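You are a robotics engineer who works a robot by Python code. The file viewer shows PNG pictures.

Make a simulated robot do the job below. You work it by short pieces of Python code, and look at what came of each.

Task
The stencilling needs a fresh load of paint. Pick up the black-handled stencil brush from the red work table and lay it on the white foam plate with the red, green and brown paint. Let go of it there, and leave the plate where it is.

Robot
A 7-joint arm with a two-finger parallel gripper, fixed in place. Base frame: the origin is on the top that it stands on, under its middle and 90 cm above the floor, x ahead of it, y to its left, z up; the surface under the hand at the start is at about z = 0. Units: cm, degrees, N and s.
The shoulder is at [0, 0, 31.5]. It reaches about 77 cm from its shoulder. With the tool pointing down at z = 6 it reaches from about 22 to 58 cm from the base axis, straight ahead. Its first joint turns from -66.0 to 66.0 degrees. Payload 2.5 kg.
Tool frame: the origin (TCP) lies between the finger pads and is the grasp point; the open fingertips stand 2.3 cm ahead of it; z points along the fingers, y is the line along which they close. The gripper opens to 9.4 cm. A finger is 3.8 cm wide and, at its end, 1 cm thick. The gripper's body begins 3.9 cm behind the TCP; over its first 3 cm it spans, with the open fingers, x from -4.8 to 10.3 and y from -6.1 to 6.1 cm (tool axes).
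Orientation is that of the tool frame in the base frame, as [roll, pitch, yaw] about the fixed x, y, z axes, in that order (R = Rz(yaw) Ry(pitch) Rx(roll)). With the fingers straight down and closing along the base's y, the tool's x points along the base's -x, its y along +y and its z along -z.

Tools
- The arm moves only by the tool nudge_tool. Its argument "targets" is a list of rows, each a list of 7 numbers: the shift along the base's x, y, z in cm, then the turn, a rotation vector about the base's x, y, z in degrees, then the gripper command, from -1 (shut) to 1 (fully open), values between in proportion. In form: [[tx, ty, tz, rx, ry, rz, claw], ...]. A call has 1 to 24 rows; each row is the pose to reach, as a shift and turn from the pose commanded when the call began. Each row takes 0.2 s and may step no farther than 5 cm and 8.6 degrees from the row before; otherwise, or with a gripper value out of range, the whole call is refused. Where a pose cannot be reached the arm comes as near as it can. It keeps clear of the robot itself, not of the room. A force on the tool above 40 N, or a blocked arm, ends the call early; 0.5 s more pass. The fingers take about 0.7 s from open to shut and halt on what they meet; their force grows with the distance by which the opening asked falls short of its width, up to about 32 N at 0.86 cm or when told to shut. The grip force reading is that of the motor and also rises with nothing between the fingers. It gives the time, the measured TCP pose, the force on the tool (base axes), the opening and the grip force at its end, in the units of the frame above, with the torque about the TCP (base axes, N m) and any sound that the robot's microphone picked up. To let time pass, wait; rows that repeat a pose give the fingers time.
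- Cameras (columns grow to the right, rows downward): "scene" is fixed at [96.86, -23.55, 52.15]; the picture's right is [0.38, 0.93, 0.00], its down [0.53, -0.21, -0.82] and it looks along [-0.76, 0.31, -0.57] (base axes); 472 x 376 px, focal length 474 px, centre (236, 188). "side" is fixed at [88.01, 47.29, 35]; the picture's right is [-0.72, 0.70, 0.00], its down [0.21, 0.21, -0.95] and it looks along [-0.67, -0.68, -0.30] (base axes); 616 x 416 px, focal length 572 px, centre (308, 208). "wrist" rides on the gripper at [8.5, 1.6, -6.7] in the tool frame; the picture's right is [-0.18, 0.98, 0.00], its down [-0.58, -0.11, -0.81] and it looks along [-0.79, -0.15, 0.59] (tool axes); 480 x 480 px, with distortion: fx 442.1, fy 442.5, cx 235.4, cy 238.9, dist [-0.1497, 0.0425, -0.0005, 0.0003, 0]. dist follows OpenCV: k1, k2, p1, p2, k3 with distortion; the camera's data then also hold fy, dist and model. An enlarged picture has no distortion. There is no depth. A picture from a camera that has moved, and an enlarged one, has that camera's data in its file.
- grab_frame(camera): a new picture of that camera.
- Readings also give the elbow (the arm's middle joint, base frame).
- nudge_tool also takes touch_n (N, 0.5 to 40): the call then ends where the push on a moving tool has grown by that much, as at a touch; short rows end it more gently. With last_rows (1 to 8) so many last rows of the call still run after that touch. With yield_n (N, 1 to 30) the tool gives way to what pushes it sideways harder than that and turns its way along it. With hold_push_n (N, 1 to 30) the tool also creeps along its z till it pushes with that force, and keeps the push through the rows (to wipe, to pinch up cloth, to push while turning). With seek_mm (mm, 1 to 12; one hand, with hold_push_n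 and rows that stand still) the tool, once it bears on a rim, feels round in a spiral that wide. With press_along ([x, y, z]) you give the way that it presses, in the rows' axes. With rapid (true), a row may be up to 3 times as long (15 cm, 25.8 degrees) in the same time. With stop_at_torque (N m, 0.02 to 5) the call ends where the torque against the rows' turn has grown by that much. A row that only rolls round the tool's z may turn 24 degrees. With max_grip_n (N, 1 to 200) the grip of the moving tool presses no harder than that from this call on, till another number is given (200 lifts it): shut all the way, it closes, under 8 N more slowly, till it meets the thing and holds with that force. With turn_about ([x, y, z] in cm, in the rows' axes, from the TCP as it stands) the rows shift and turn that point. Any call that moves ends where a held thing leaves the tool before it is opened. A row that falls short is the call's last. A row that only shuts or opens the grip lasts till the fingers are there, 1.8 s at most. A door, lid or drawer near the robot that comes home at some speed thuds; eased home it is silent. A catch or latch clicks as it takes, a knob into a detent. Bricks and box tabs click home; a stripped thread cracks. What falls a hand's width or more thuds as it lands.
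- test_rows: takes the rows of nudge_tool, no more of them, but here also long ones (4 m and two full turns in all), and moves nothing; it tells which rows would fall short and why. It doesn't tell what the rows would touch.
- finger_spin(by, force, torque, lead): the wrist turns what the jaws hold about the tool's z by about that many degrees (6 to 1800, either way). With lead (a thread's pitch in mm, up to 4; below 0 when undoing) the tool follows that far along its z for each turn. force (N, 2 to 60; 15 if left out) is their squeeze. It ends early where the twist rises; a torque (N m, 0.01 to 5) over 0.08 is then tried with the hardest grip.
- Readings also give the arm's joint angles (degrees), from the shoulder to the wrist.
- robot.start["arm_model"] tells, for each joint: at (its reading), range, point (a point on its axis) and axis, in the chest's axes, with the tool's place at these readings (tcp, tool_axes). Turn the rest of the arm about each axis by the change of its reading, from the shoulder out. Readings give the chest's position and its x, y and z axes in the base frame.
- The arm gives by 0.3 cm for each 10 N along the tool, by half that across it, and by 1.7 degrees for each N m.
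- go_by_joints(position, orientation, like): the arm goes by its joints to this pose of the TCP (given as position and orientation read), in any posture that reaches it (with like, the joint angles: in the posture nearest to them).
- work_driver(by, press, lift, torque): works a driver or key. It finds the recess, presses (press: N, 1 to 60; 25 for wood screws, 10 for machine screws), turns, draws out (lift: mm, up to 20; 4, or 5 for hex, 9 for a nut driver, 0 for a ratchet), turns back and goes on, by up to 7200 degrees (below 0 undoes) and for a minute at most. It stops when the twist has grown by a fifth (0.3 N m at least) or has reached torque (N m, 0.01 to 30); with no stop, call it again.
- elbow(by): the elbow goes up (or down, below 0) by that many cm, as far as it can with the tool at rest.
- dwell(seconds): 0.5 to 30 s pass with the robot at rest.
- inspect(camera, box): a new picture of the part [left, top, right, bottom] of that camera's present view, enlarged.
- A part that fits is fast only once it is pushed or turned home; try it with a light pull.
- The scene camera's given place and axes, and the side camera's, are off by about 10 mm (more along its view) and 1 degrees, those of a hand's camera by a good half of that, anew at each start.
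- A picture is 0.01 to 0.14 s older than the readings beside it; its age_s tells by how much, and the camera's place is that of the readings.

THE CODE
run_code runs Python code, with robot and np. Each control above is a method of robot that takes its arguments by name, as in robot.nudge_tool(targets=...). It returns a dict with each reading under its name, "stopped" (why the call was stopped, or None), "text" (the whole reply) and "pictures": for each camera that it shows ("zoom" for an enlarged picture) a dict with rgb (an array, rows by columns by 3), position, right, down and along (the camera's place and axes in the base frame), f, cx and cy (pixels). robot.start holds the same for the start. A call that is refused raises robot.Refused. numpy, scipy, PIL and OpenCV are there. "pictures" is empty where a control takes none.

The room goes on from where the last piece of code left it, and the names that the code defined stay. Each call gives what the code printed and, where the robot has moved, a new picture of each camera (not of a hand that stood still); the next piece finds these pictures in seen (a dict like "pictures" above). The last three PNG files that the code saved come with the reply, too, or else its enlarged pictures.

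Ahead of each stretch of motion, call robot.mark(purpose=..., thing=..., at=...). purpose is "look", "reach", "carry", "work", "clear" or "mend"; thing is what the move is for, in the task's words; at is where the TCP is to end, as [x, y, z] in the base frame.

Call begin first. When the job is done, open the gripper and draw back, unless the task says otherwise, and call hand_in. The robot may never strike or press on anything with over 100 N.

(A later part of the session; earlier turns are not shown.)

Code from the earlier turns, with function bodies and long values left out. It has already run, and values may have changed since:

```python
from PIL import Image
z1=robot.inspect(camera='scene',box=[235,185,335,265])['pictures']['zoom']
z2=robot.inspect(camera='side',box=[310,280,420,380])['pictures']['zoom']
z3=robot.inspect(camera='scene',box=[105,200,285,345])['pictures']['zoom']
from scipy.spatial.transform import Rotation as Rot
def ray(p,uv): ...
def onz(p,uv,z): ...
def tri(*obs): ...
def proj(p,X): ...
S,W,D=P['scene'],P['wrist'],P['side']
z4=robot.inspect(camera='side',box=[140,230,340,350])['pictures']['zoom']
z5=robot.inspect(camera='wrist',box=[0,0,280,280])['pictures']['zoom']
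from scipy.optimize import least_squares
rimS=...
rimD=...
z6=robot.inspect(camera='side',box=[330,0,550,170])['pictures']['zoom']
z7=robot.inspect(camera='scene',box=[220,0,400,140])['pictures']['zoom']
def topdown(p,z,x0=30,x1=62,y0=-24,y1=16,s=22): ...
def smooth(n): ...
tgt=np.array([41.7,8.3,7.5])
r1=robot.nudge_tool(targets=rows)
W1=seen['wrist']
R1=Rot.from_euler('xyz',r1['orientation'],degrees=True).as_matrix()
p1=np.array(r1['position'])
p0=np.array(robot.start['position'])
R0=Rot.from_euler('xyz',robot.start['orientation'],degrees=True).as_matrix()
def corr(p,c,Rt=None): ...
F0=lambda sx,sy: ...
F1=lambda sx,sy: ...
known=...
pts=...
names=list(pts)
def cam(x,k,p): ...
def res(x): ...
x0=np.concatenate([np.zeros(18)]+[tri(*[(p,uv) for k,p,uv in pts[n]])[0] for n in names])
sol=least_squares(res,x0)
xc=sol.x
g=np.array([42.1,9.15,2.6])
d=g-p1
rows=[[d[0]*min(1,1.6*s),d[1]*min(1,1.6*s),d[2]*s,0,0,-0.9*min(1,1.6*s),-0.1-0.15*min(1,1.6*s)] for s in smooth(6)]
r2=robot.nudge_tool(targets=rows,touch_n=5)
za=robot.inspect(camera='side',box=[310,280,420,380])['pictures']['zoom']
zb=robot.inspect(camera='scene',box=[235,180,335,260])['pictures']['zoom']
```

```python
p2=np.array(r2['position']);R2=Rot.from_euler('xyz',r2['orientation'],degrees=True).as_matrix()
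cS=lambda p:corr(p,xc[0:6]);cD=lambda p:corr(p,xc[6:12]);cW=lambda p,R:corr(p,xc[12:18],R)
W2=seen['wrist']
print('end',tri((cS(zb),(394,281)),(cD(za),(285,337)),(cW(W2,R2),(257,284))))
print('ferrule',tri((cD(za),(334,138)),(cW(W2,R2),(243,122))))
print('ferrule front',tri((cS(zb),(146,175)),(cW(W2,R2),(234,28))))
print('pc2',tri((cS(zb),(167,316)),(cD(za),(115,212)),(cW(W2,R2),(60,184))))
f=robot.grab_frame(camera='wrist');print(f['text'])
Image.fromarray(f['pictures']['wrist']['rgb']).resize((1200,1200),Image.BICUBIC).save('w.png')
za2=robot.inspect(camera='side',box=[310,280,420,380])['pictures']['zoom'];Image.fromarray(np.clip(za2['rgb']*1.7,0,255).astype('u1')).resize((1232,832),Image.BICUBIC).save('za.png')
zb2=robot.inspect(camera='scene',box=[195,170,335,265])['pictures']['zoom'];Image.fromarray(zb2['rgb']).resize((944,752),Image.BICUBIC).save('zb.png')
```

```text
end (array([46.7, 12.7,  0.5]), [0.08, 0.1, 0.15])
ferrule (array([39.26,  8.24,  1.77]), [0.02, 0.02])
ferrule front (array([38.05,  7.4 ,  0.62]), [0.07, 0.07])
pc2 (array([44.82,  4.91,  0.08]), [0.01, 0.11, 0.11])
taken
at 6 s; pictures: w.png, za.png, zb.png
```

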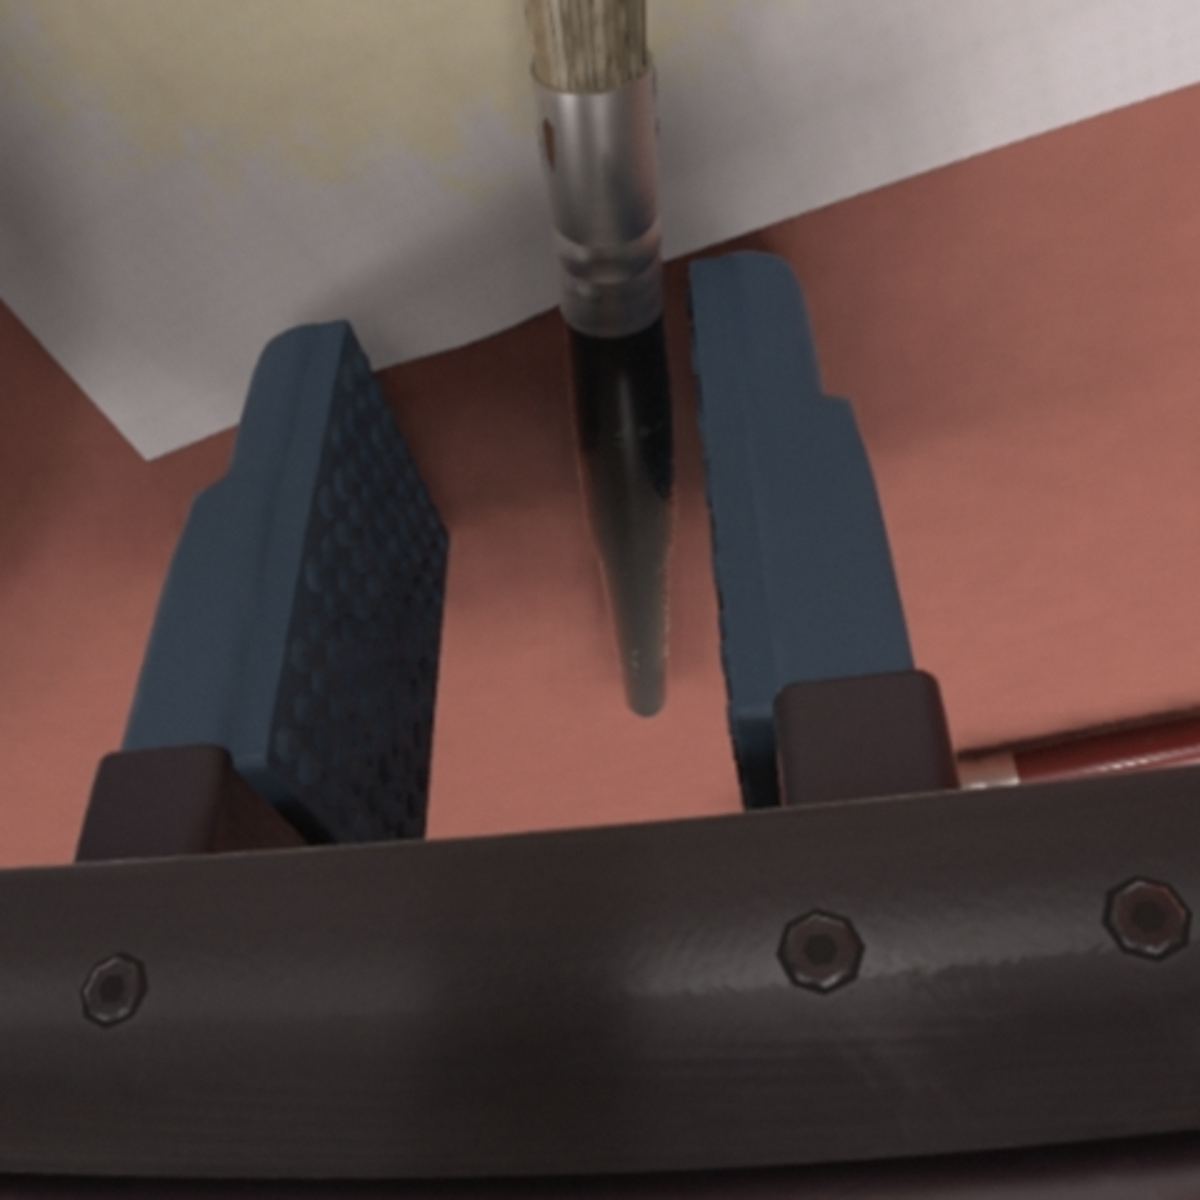

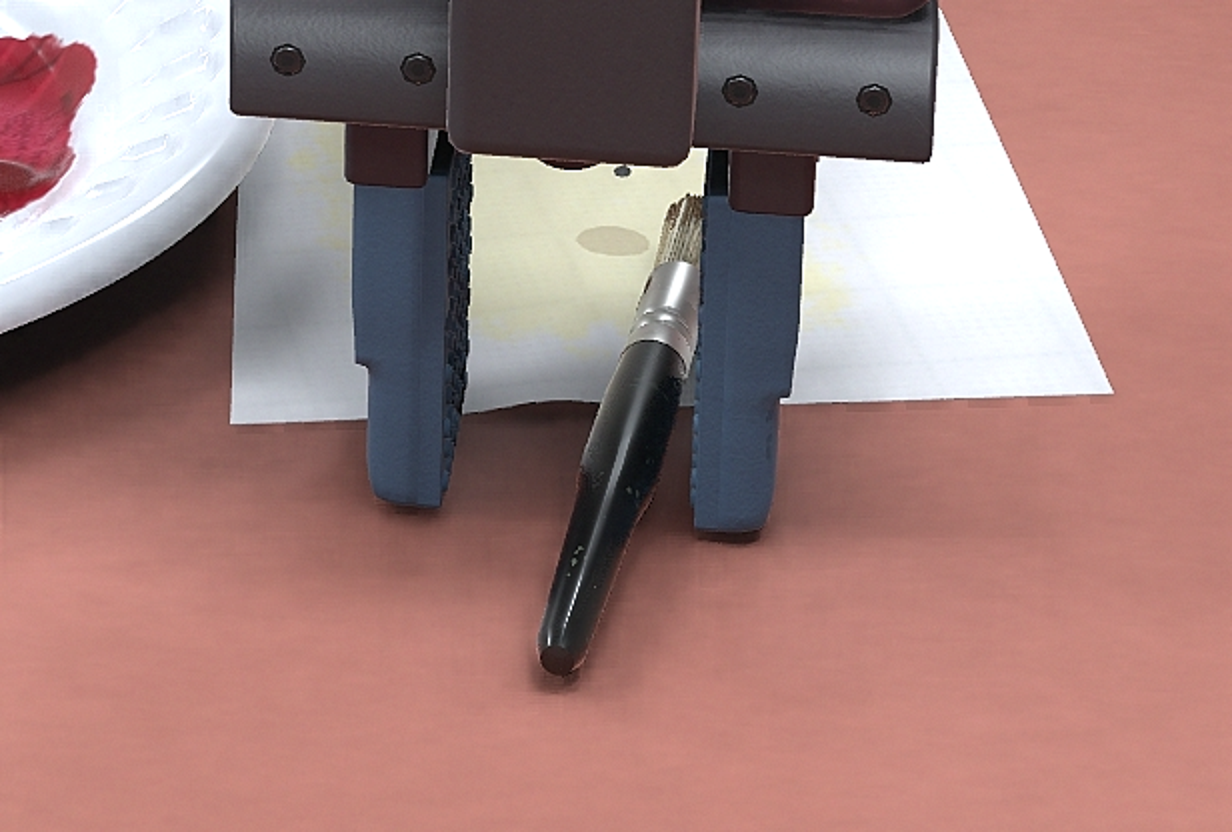

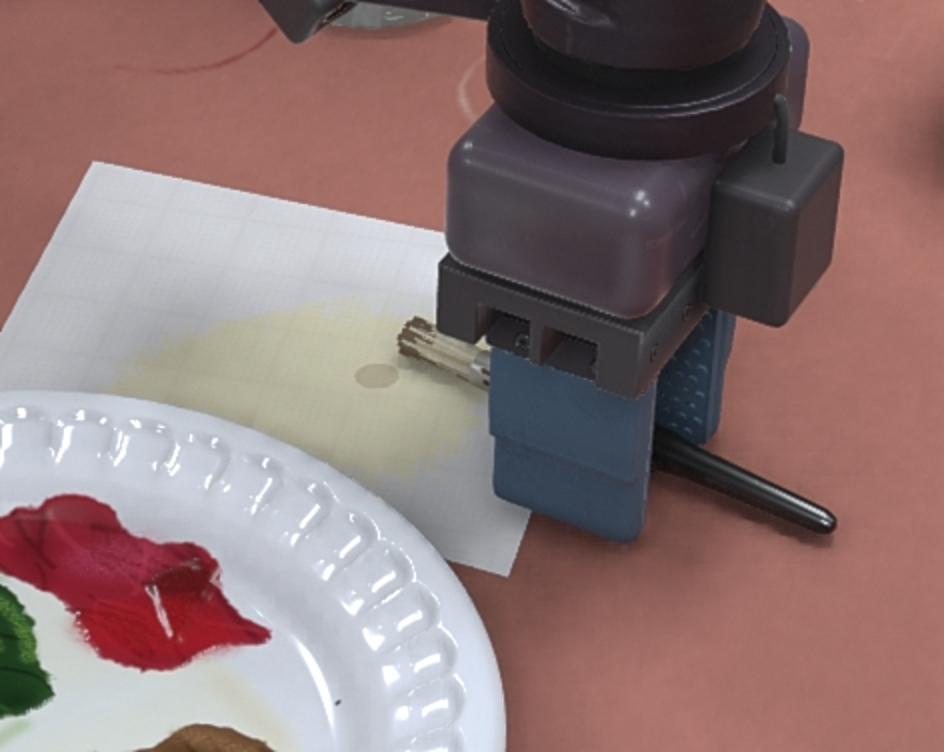

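```python
cmd=tgt+d; yaw=36.8
g=np.array([42.68,10.18,2.62])
robot.mark(purpose='mend',thing='black-handled stencil brush',at=list(g))
d=g-cmd
rows=[[0,0,0.35,0,0,0,-0.25],[d[0]*.3,d[1]*.3,0.4,0,0,-1.5,-0.25],[d[0]*.8,d[1]*.8,0.35,0,0,-4,-0.25],[*d,0,0,-5,-0.25]]
r3=robot.nudge_tool(targets=rows);cmd=g.copy();yaw-=5
print(r3['text'])
za=robot.inspect(camera='side',box=[310,280,420,380])['pictures']['zoom'];Image.fromarray(np.clip(za['rgb']*1.6,0,255).astype('u1')).save('za.png')
zb=robot.inspect(camera='scene',box=[235,180,335,260])['pictures']['zoom'];Image.fromarray(zb['rgb']).save('zb.png')
```

```text
t: 6.9
position: [42.58, 10.22, 2.77]
orientation: [179.8, 0.0, -148.1]
force: [-0.6, -0.7, -0.6]
moment: [0.0, 0.03, -0.02]
opening: 3.37
gripper_force: 0.0
joint angles: [-10.7, 58.7, 3.6, 92.7, -6.1, 28.9, -14.0]
elbow: [26.38, 5.24, 44.91]
joints allow a turn about the tool's z of: [230.0, -200.0]
chest position: [-0.02, -0.04, 31.47]
chest axes: [[1.0, 0.0, 0.0], [0.0, 1.0, 0.0], [0.0, 0.0, 1.0]]
at 7 s; pictures: scene, wrist, side, za.png, zb.png
```

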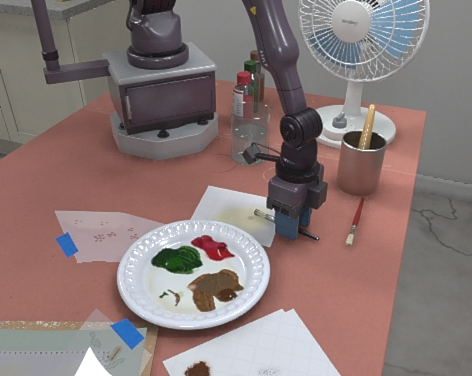

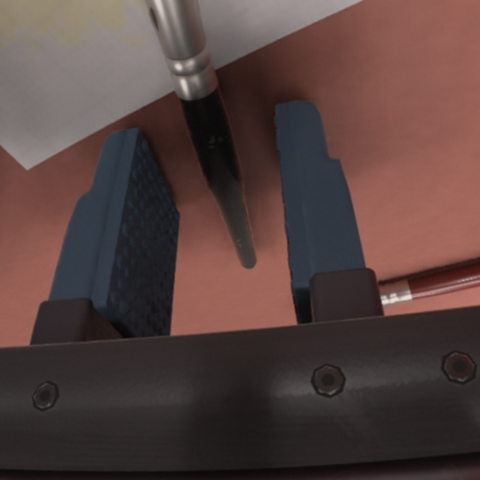

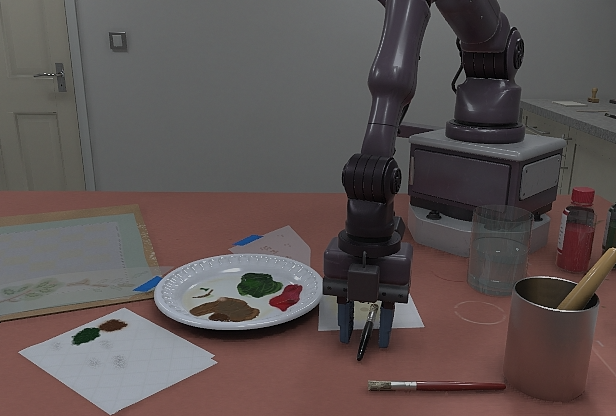

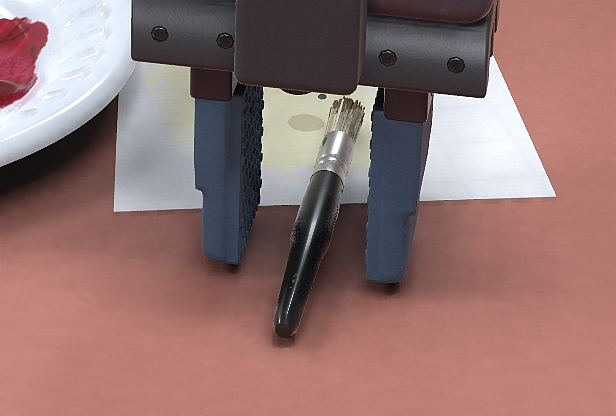

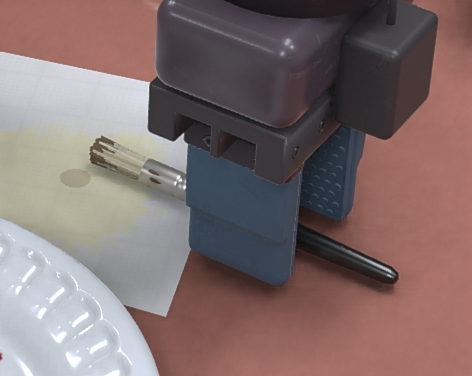

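```python
robot.mark(purpose='reach',thing='black-handled stencil brush',at=[42.68,10.18,2.5])
r4=robot.nudge_tool(targets=[[0,0,-0.13,0,0,0,-0.25],[0,0,-0.13,0,0,0,-1]],max_grip_n=15);cmd[2]-=0.13
print(r4['text'])
za=robot.inspect(camera='side',box=[310,280,420,380])['pictures']['zoom'];Image.fromarray(np.clip(za['rgb']*1.6,0,255).astype('u1')).save('za.png')
zb=robot.inspect(camera='scene',box=[235,180,335,260])['pictures']['zoom'];Image.fromarray(zb['rgb']).save('zb.png')
for z in (2,2.25,2.5):
    out=[]
    for p,rim in ((cS(z3),rimS),(cD(z4),rimD)):
        Q=np.array([onz(p,uv,z)[:2] for uv in rim])
        r=least_squares(lambda c:np.linalg.norm(Q-c[:2],axis=1)-c[2],[50,-8,11]);out.append((r.x.round(2),round(np.std(r.fun),2)))
    print(z,out)
Image.fromarray(topdown(cS(z3),0.4,33,60,-22,5,32)).save('ts.png')
```

```text
t: 8.8
position: [42.61, 10.28, 2.53]
orientation: [180.0, -0.1, -148.0]
force: [0.5, -0.2, -1.0]
moment: [-0.02, -0.04, 0.02]
opening: 0.97
gripper_force: 15.2
joint angles: [-10.8, 59.0, 3.6, 92.5, -6.1, 28.8, -14.0]
elbow: [26.51, 5.3, 44.36]
joints allow a turn about the tool's z of: [230.0, -200.0]
chest position: [-0.02, -0.04, 31.47]
chest axes: [[1.0, 0.0, 0.0], [0.0, 1.0, 0.0], [0.0, 0.0, 1.0]]
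2 [(array([46.43, -8.5 , 11.23]), np.float64(0.1)), (array([46.37, -8.22, 11.29]), np.float64(0.14))]
2.25 [(array([46.68, -8.58, 11.17]), np.float64(0.1)), (array([46.69, -7.8 , 11.2 ]), np.float64(0.14))]
2.5 [(array([46.93, -8.65, 11.12]), np.float64(0.1)), (array([47.01, -7.38, 11.11]), np.float64(0.14))]
at 9 s; pictures: scene, wrist, side, za.png, zb.png, ts.png
```

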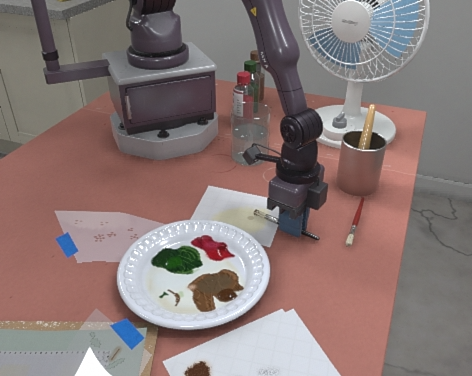

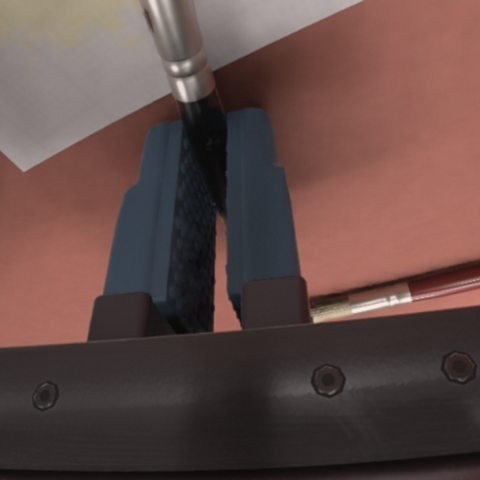

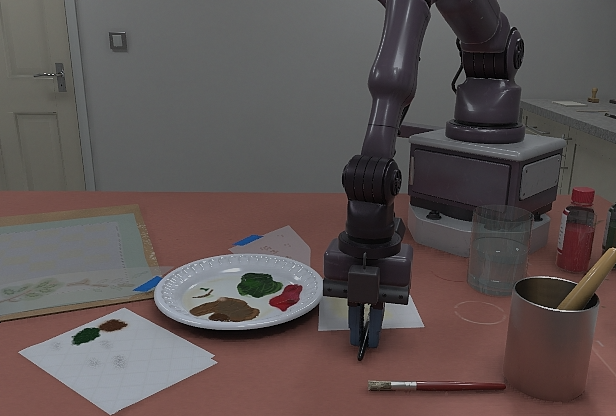

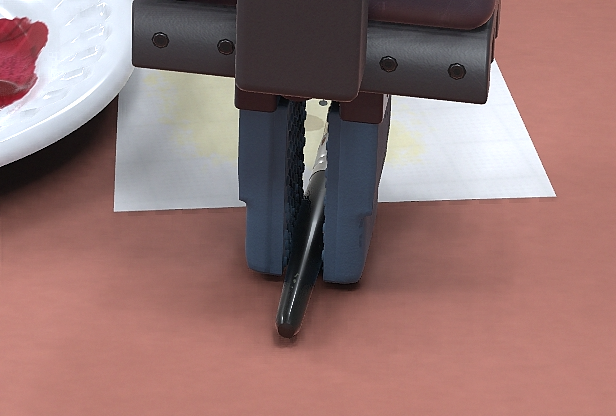

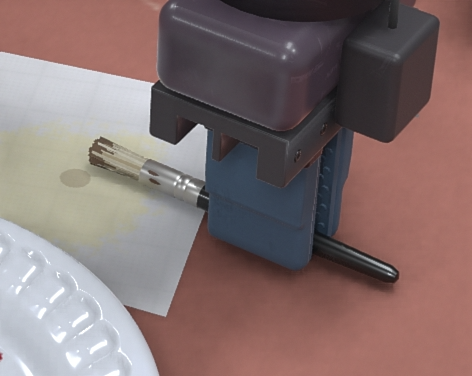

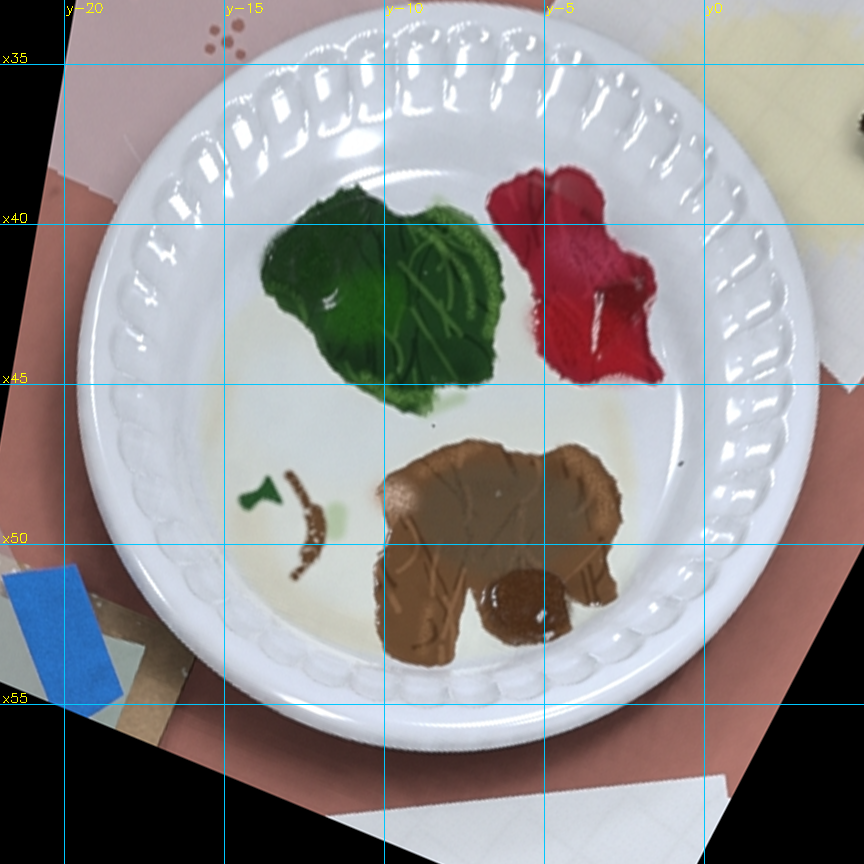

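```python
place=np.array([47.1,-12.2,2.9]); over=np.array([47.1,-12.2,5.2]); dyaw=-18-yaw
robot.mark(purpose='carry',thing='black-handled stencil brush',at=list(place))
zs_=[3.0,4.2,5.8,7.2,8.1,8.5,8.6,8.5,8.2,7.7,7.0,6.2,5.5,5.2]
ss=np.concatenate([[0,0],smooth(11),[1]])
rows=[[(over[0]-cmd[0])*s,(over[1]-cmd[1])*s,z-cmd[2],0,0,dyaw*s,-1] for s,z in zip(ss,zs_)]
t=robot.test_rows(targets=rows)['text'];print(t)
if 'every row' in t:
    r5=robot.nudge_tool(targets=rows);cmd=over.copy();yaw=-18
    print(r5['text'])
    za=robot.inspect(camera='side',box=[150,220,330,340])['pictures']['zoom'];Image.fromarray(np.clip(za['rgb']*1.4,0,255).astype('u1')).save('za.png')
    zb=robot.inspect(camera='scene',box=[115,205,275,335])['pictures']['zoom'];Image.fromarray(zb['rgb']).save('zb.png')
```

```text
every row is in reach
t: 11.9
position: [47.05, -12.14, 5.11]
orientation: [180.0, 0.0, 161.8]
force: [0.1, 0.1, 0.4]
moment: [-0.02, -0.01, 0.03]
opening: 0.96
gripper_force: 15.4
joint angles: [11.0, 61.0, -5.2, 79.9, 7.3, 39.5, -1.1]
elbow: [26.9, -5.64, 43.88]
joints allow a turn about the tool's z of: [200.0, -210.0]
chest position: [-0.02, -0.04, 31.47]
chest axes: [[1.0, 0.0, 0.0], [0.0, 1.0, 0.0], [0.0, 0.0, 1.0]]
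at 12 s; pictures: scene, wrist, side, za.png, zb.png
```

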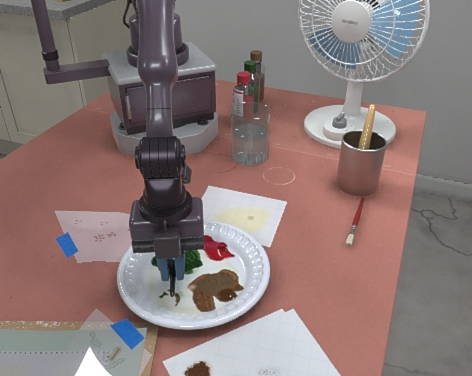

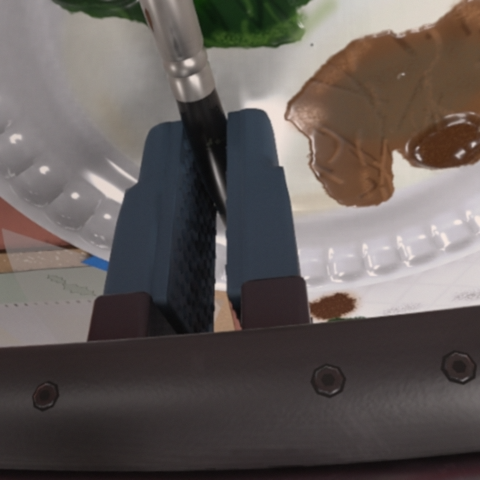

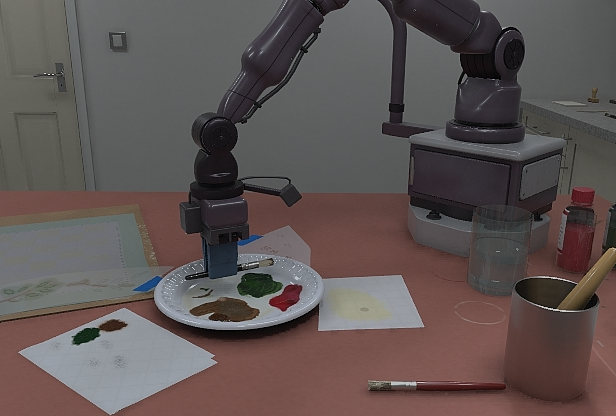

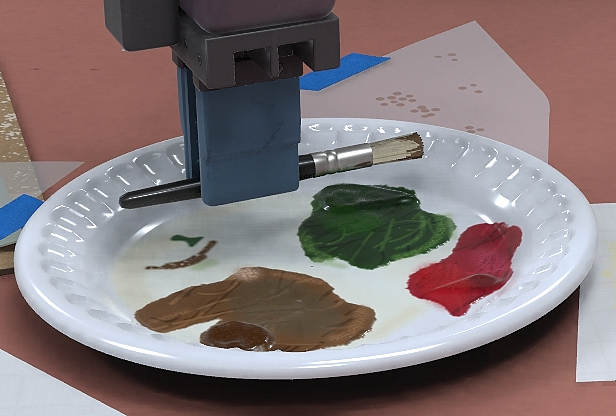

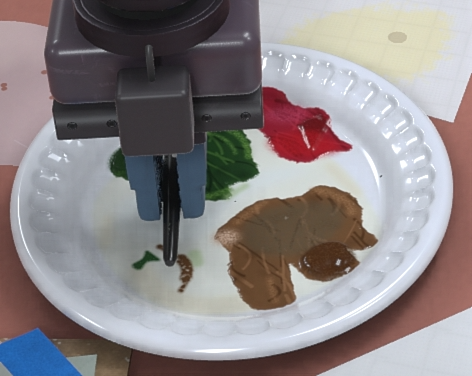

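```python
R5=Rot.from_euler('xyz',r5['orientation'],degrees=True).as_matrix();W5=cW(seen['wrist'],R5)
print('speck',tri((W5,(312,45)),(cD(za),(309,266)),(cS(z3),(234,192))))
print('brown corner',tri((W5,(285,117)),(cD(za),(240,268)),(cS(zb),(214,237))))
print('end',tri((cD(za),(120,201)),(cS(zb),(170,263))))
print('bristle',onz(cD(za),(421,144),3.3))
Image.fromarray(topdown(W5,0.4,33,60,-22,5,32)).save('ts.png')
```

```text
speck (array([46.25, -8.52,  0.38]), [0.04, 0.07, 0.07])
brown corner (array([ 48.27, -10.26,   0.31]), [0.02, 0.04, 0.05])
end (array([ 51.63, -13.31,   3.17]), [0.03, 0.03])
bristle [39.67233678 -9.36408335  3.3       ]
at 12 s; pictures: ts.png
```

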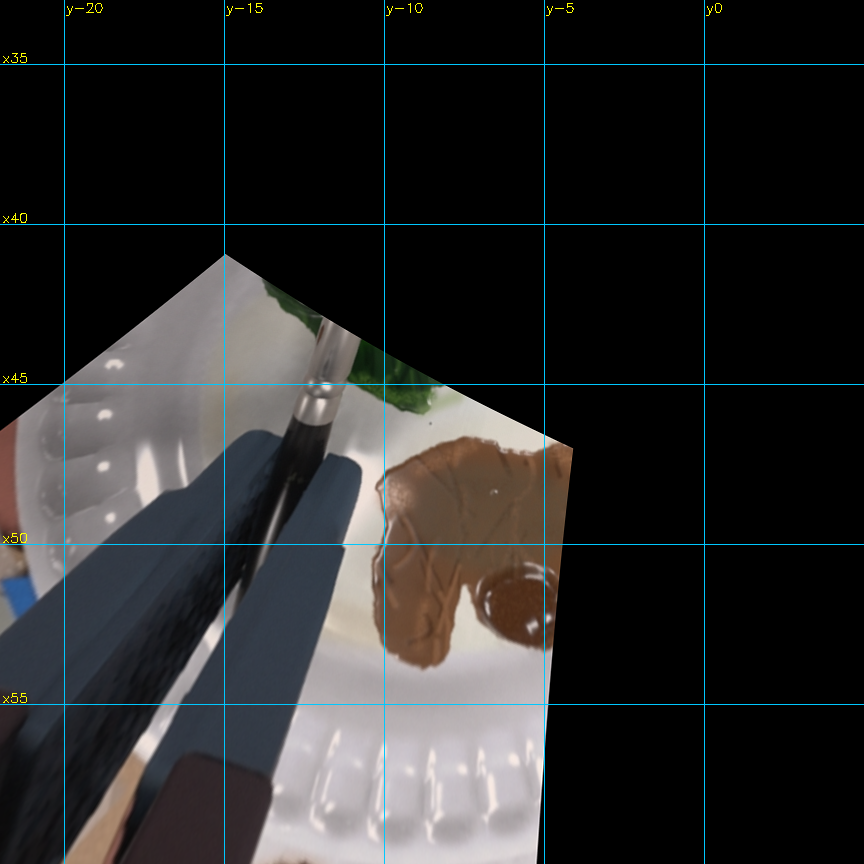

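```python
robot.mark(purpose='carry',thing='black-handled stencil brush',at=[47.1,-12.2,2.82])
rows=[[0,0,dz,0,0,0,-1] for dz in (-0.45,-0.95,-1.4,-1.8,-2.1,-2.28,-2.38)]
r6=robot.nudge_tool(targets=rows,touch_n=2.5)
print(r6['text'])
za=robot.inspect(camera='side',box=[175,245,295,325])['pictures']['zoom'];Image.fromarray(np.clip(za['rgb']*1.4,0,255).astype('u1')).save('za.png')
zb=robot.inspect(camera='scene',box=[125,240,225,320])['pictures']['zoom'];Image.fromarray(zb['rgb']).save('zb.png')
```

```text
t: 14.2
position: [47.05, -12.07, 2.91]
orientation: [179.9, 0.0, 161.9]
force: [-0.5, 0.2, 1.1]
moment: [0.01, 0.0, 0.0]
opening: 0.96
gripper_force: 15.3
joint angles: [11.2, 64.1, -4.9, 78.5, 7.4, 37.7, -1.2]
elbow: [27.42, -5.7, 42.25]
joints allow a turn about the tool's z of: [200.0, -210.0]
chest position: [-0.02, -0.04, 31.47]
chest axes: [[1.0, 0.0, 0.0], [0.0, 1.0, 0.0], [0.0, 0.0, 1.0]]
stopped in row 7: the force on the tool changed by as much as was asked; the commanded pose now lies on the row's line, as far along as the tool got
at 14 s; pictures: scene, wrist, side, za.png, zb.png
```

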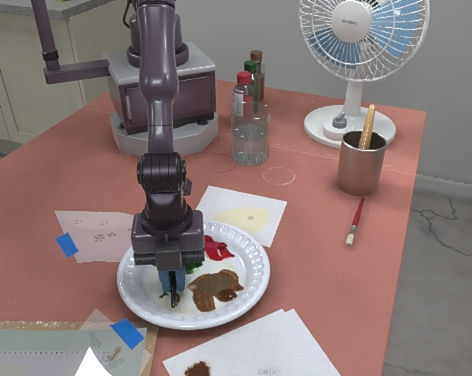

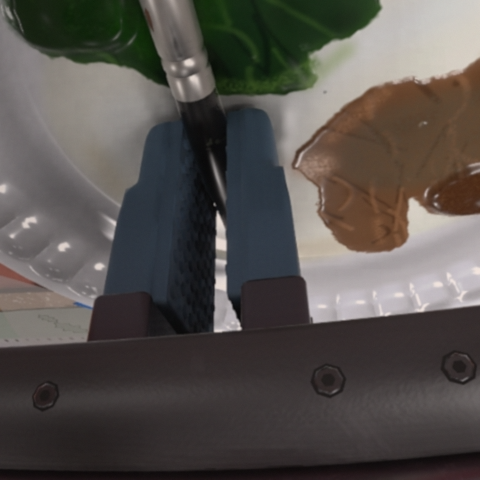

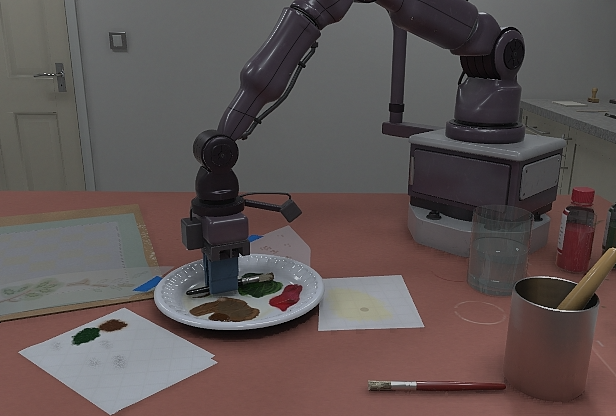

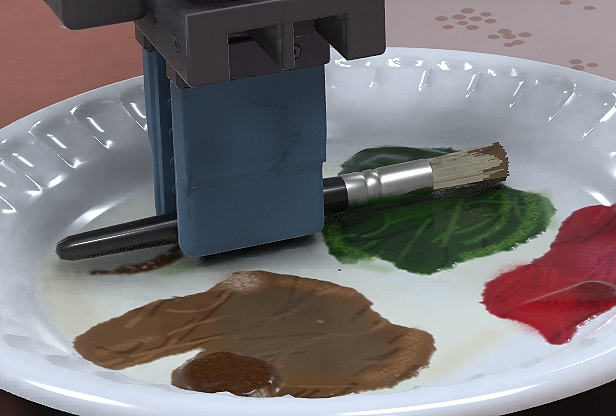

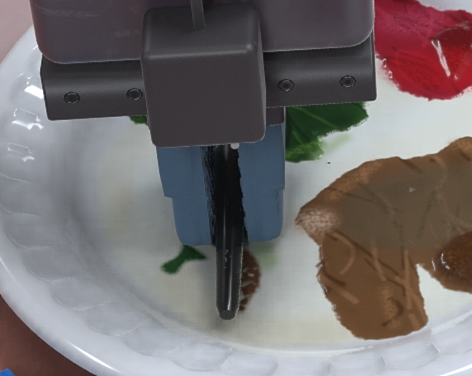

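```python
robot.mark(purpose='clear',thing='black-handled stencil brush',at=[47.1,-12.2,18.0])
rows=[[0,0,0,0,0,0,-0.52]]+[[0,0,dz,0,0,0,c] for dz,c in ((0.7,-0.52),(2.2,-0.52),(4.8,-0.4),(8,0),(11,0.4),(13.3,0.8),(14.6,1),(15.1,1))]
r7=robot.nudge_tool(targets=rows)
print(r7['text'])
za=robot.inspect(camera='side',box=[140,230,340,350])['pictures']['zoom'];Image.fromarray(np.clip(za['rgb']*1.3,0,255).astype('u1')).save('za.png')
zb=robot.inspect(camera='scene',box=[105,200,285,345])['pictures']['zoom'];Image.fromarray(zb['rgb']).save('zb.png')
```

```text
t: 16.6
position: [47.12, -12.07, 18.15]
orientation: [179.8, 0.1, 162.1]
force: [-0.4, 0.0, -0.5]
moment: [0.02, -0.02, -0.03]
opening: 9.42
gripper_force: 0.0
joint angles: [10.2, 44.7, -6.4, 82.3, 5.8, 53.3, -0.3]
elbow: [22.56, -4.54, 51.06]
joints allow a turn about the tool's z of: [200.0, -210.0]
chest position: [-0.02, -0.04, 31.47]
chest axes: [[1.0, 0.0, 0.0], [0.0, 1.0, 0.0], [0.0, 0.0, 1.0]]
at 17 s; pictures: scene, wrist, side, za.png, zb.png
```

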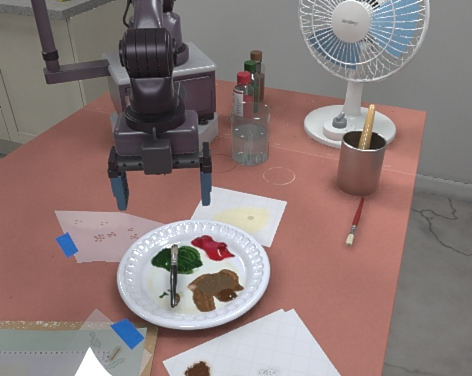

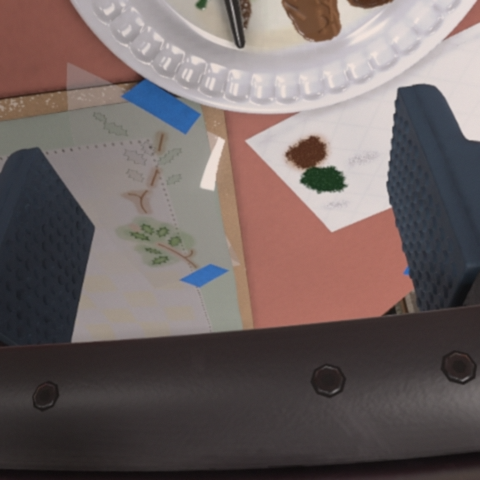

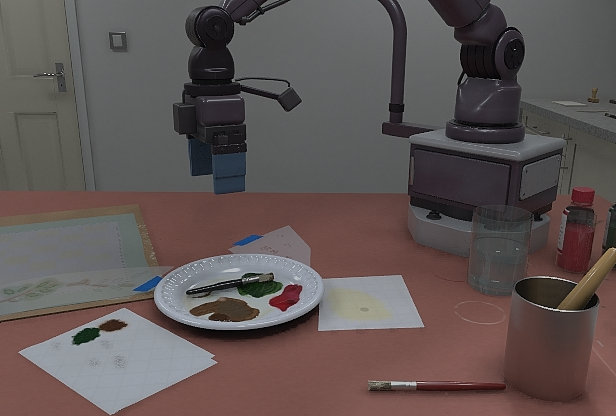

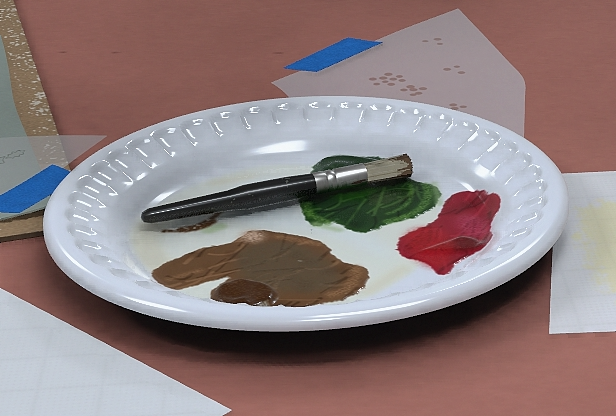

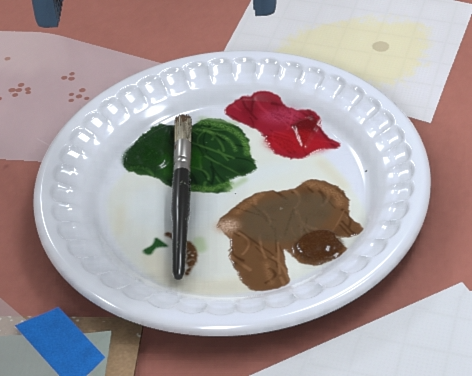

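Request:
hand_in()

```text
Handed in.
```

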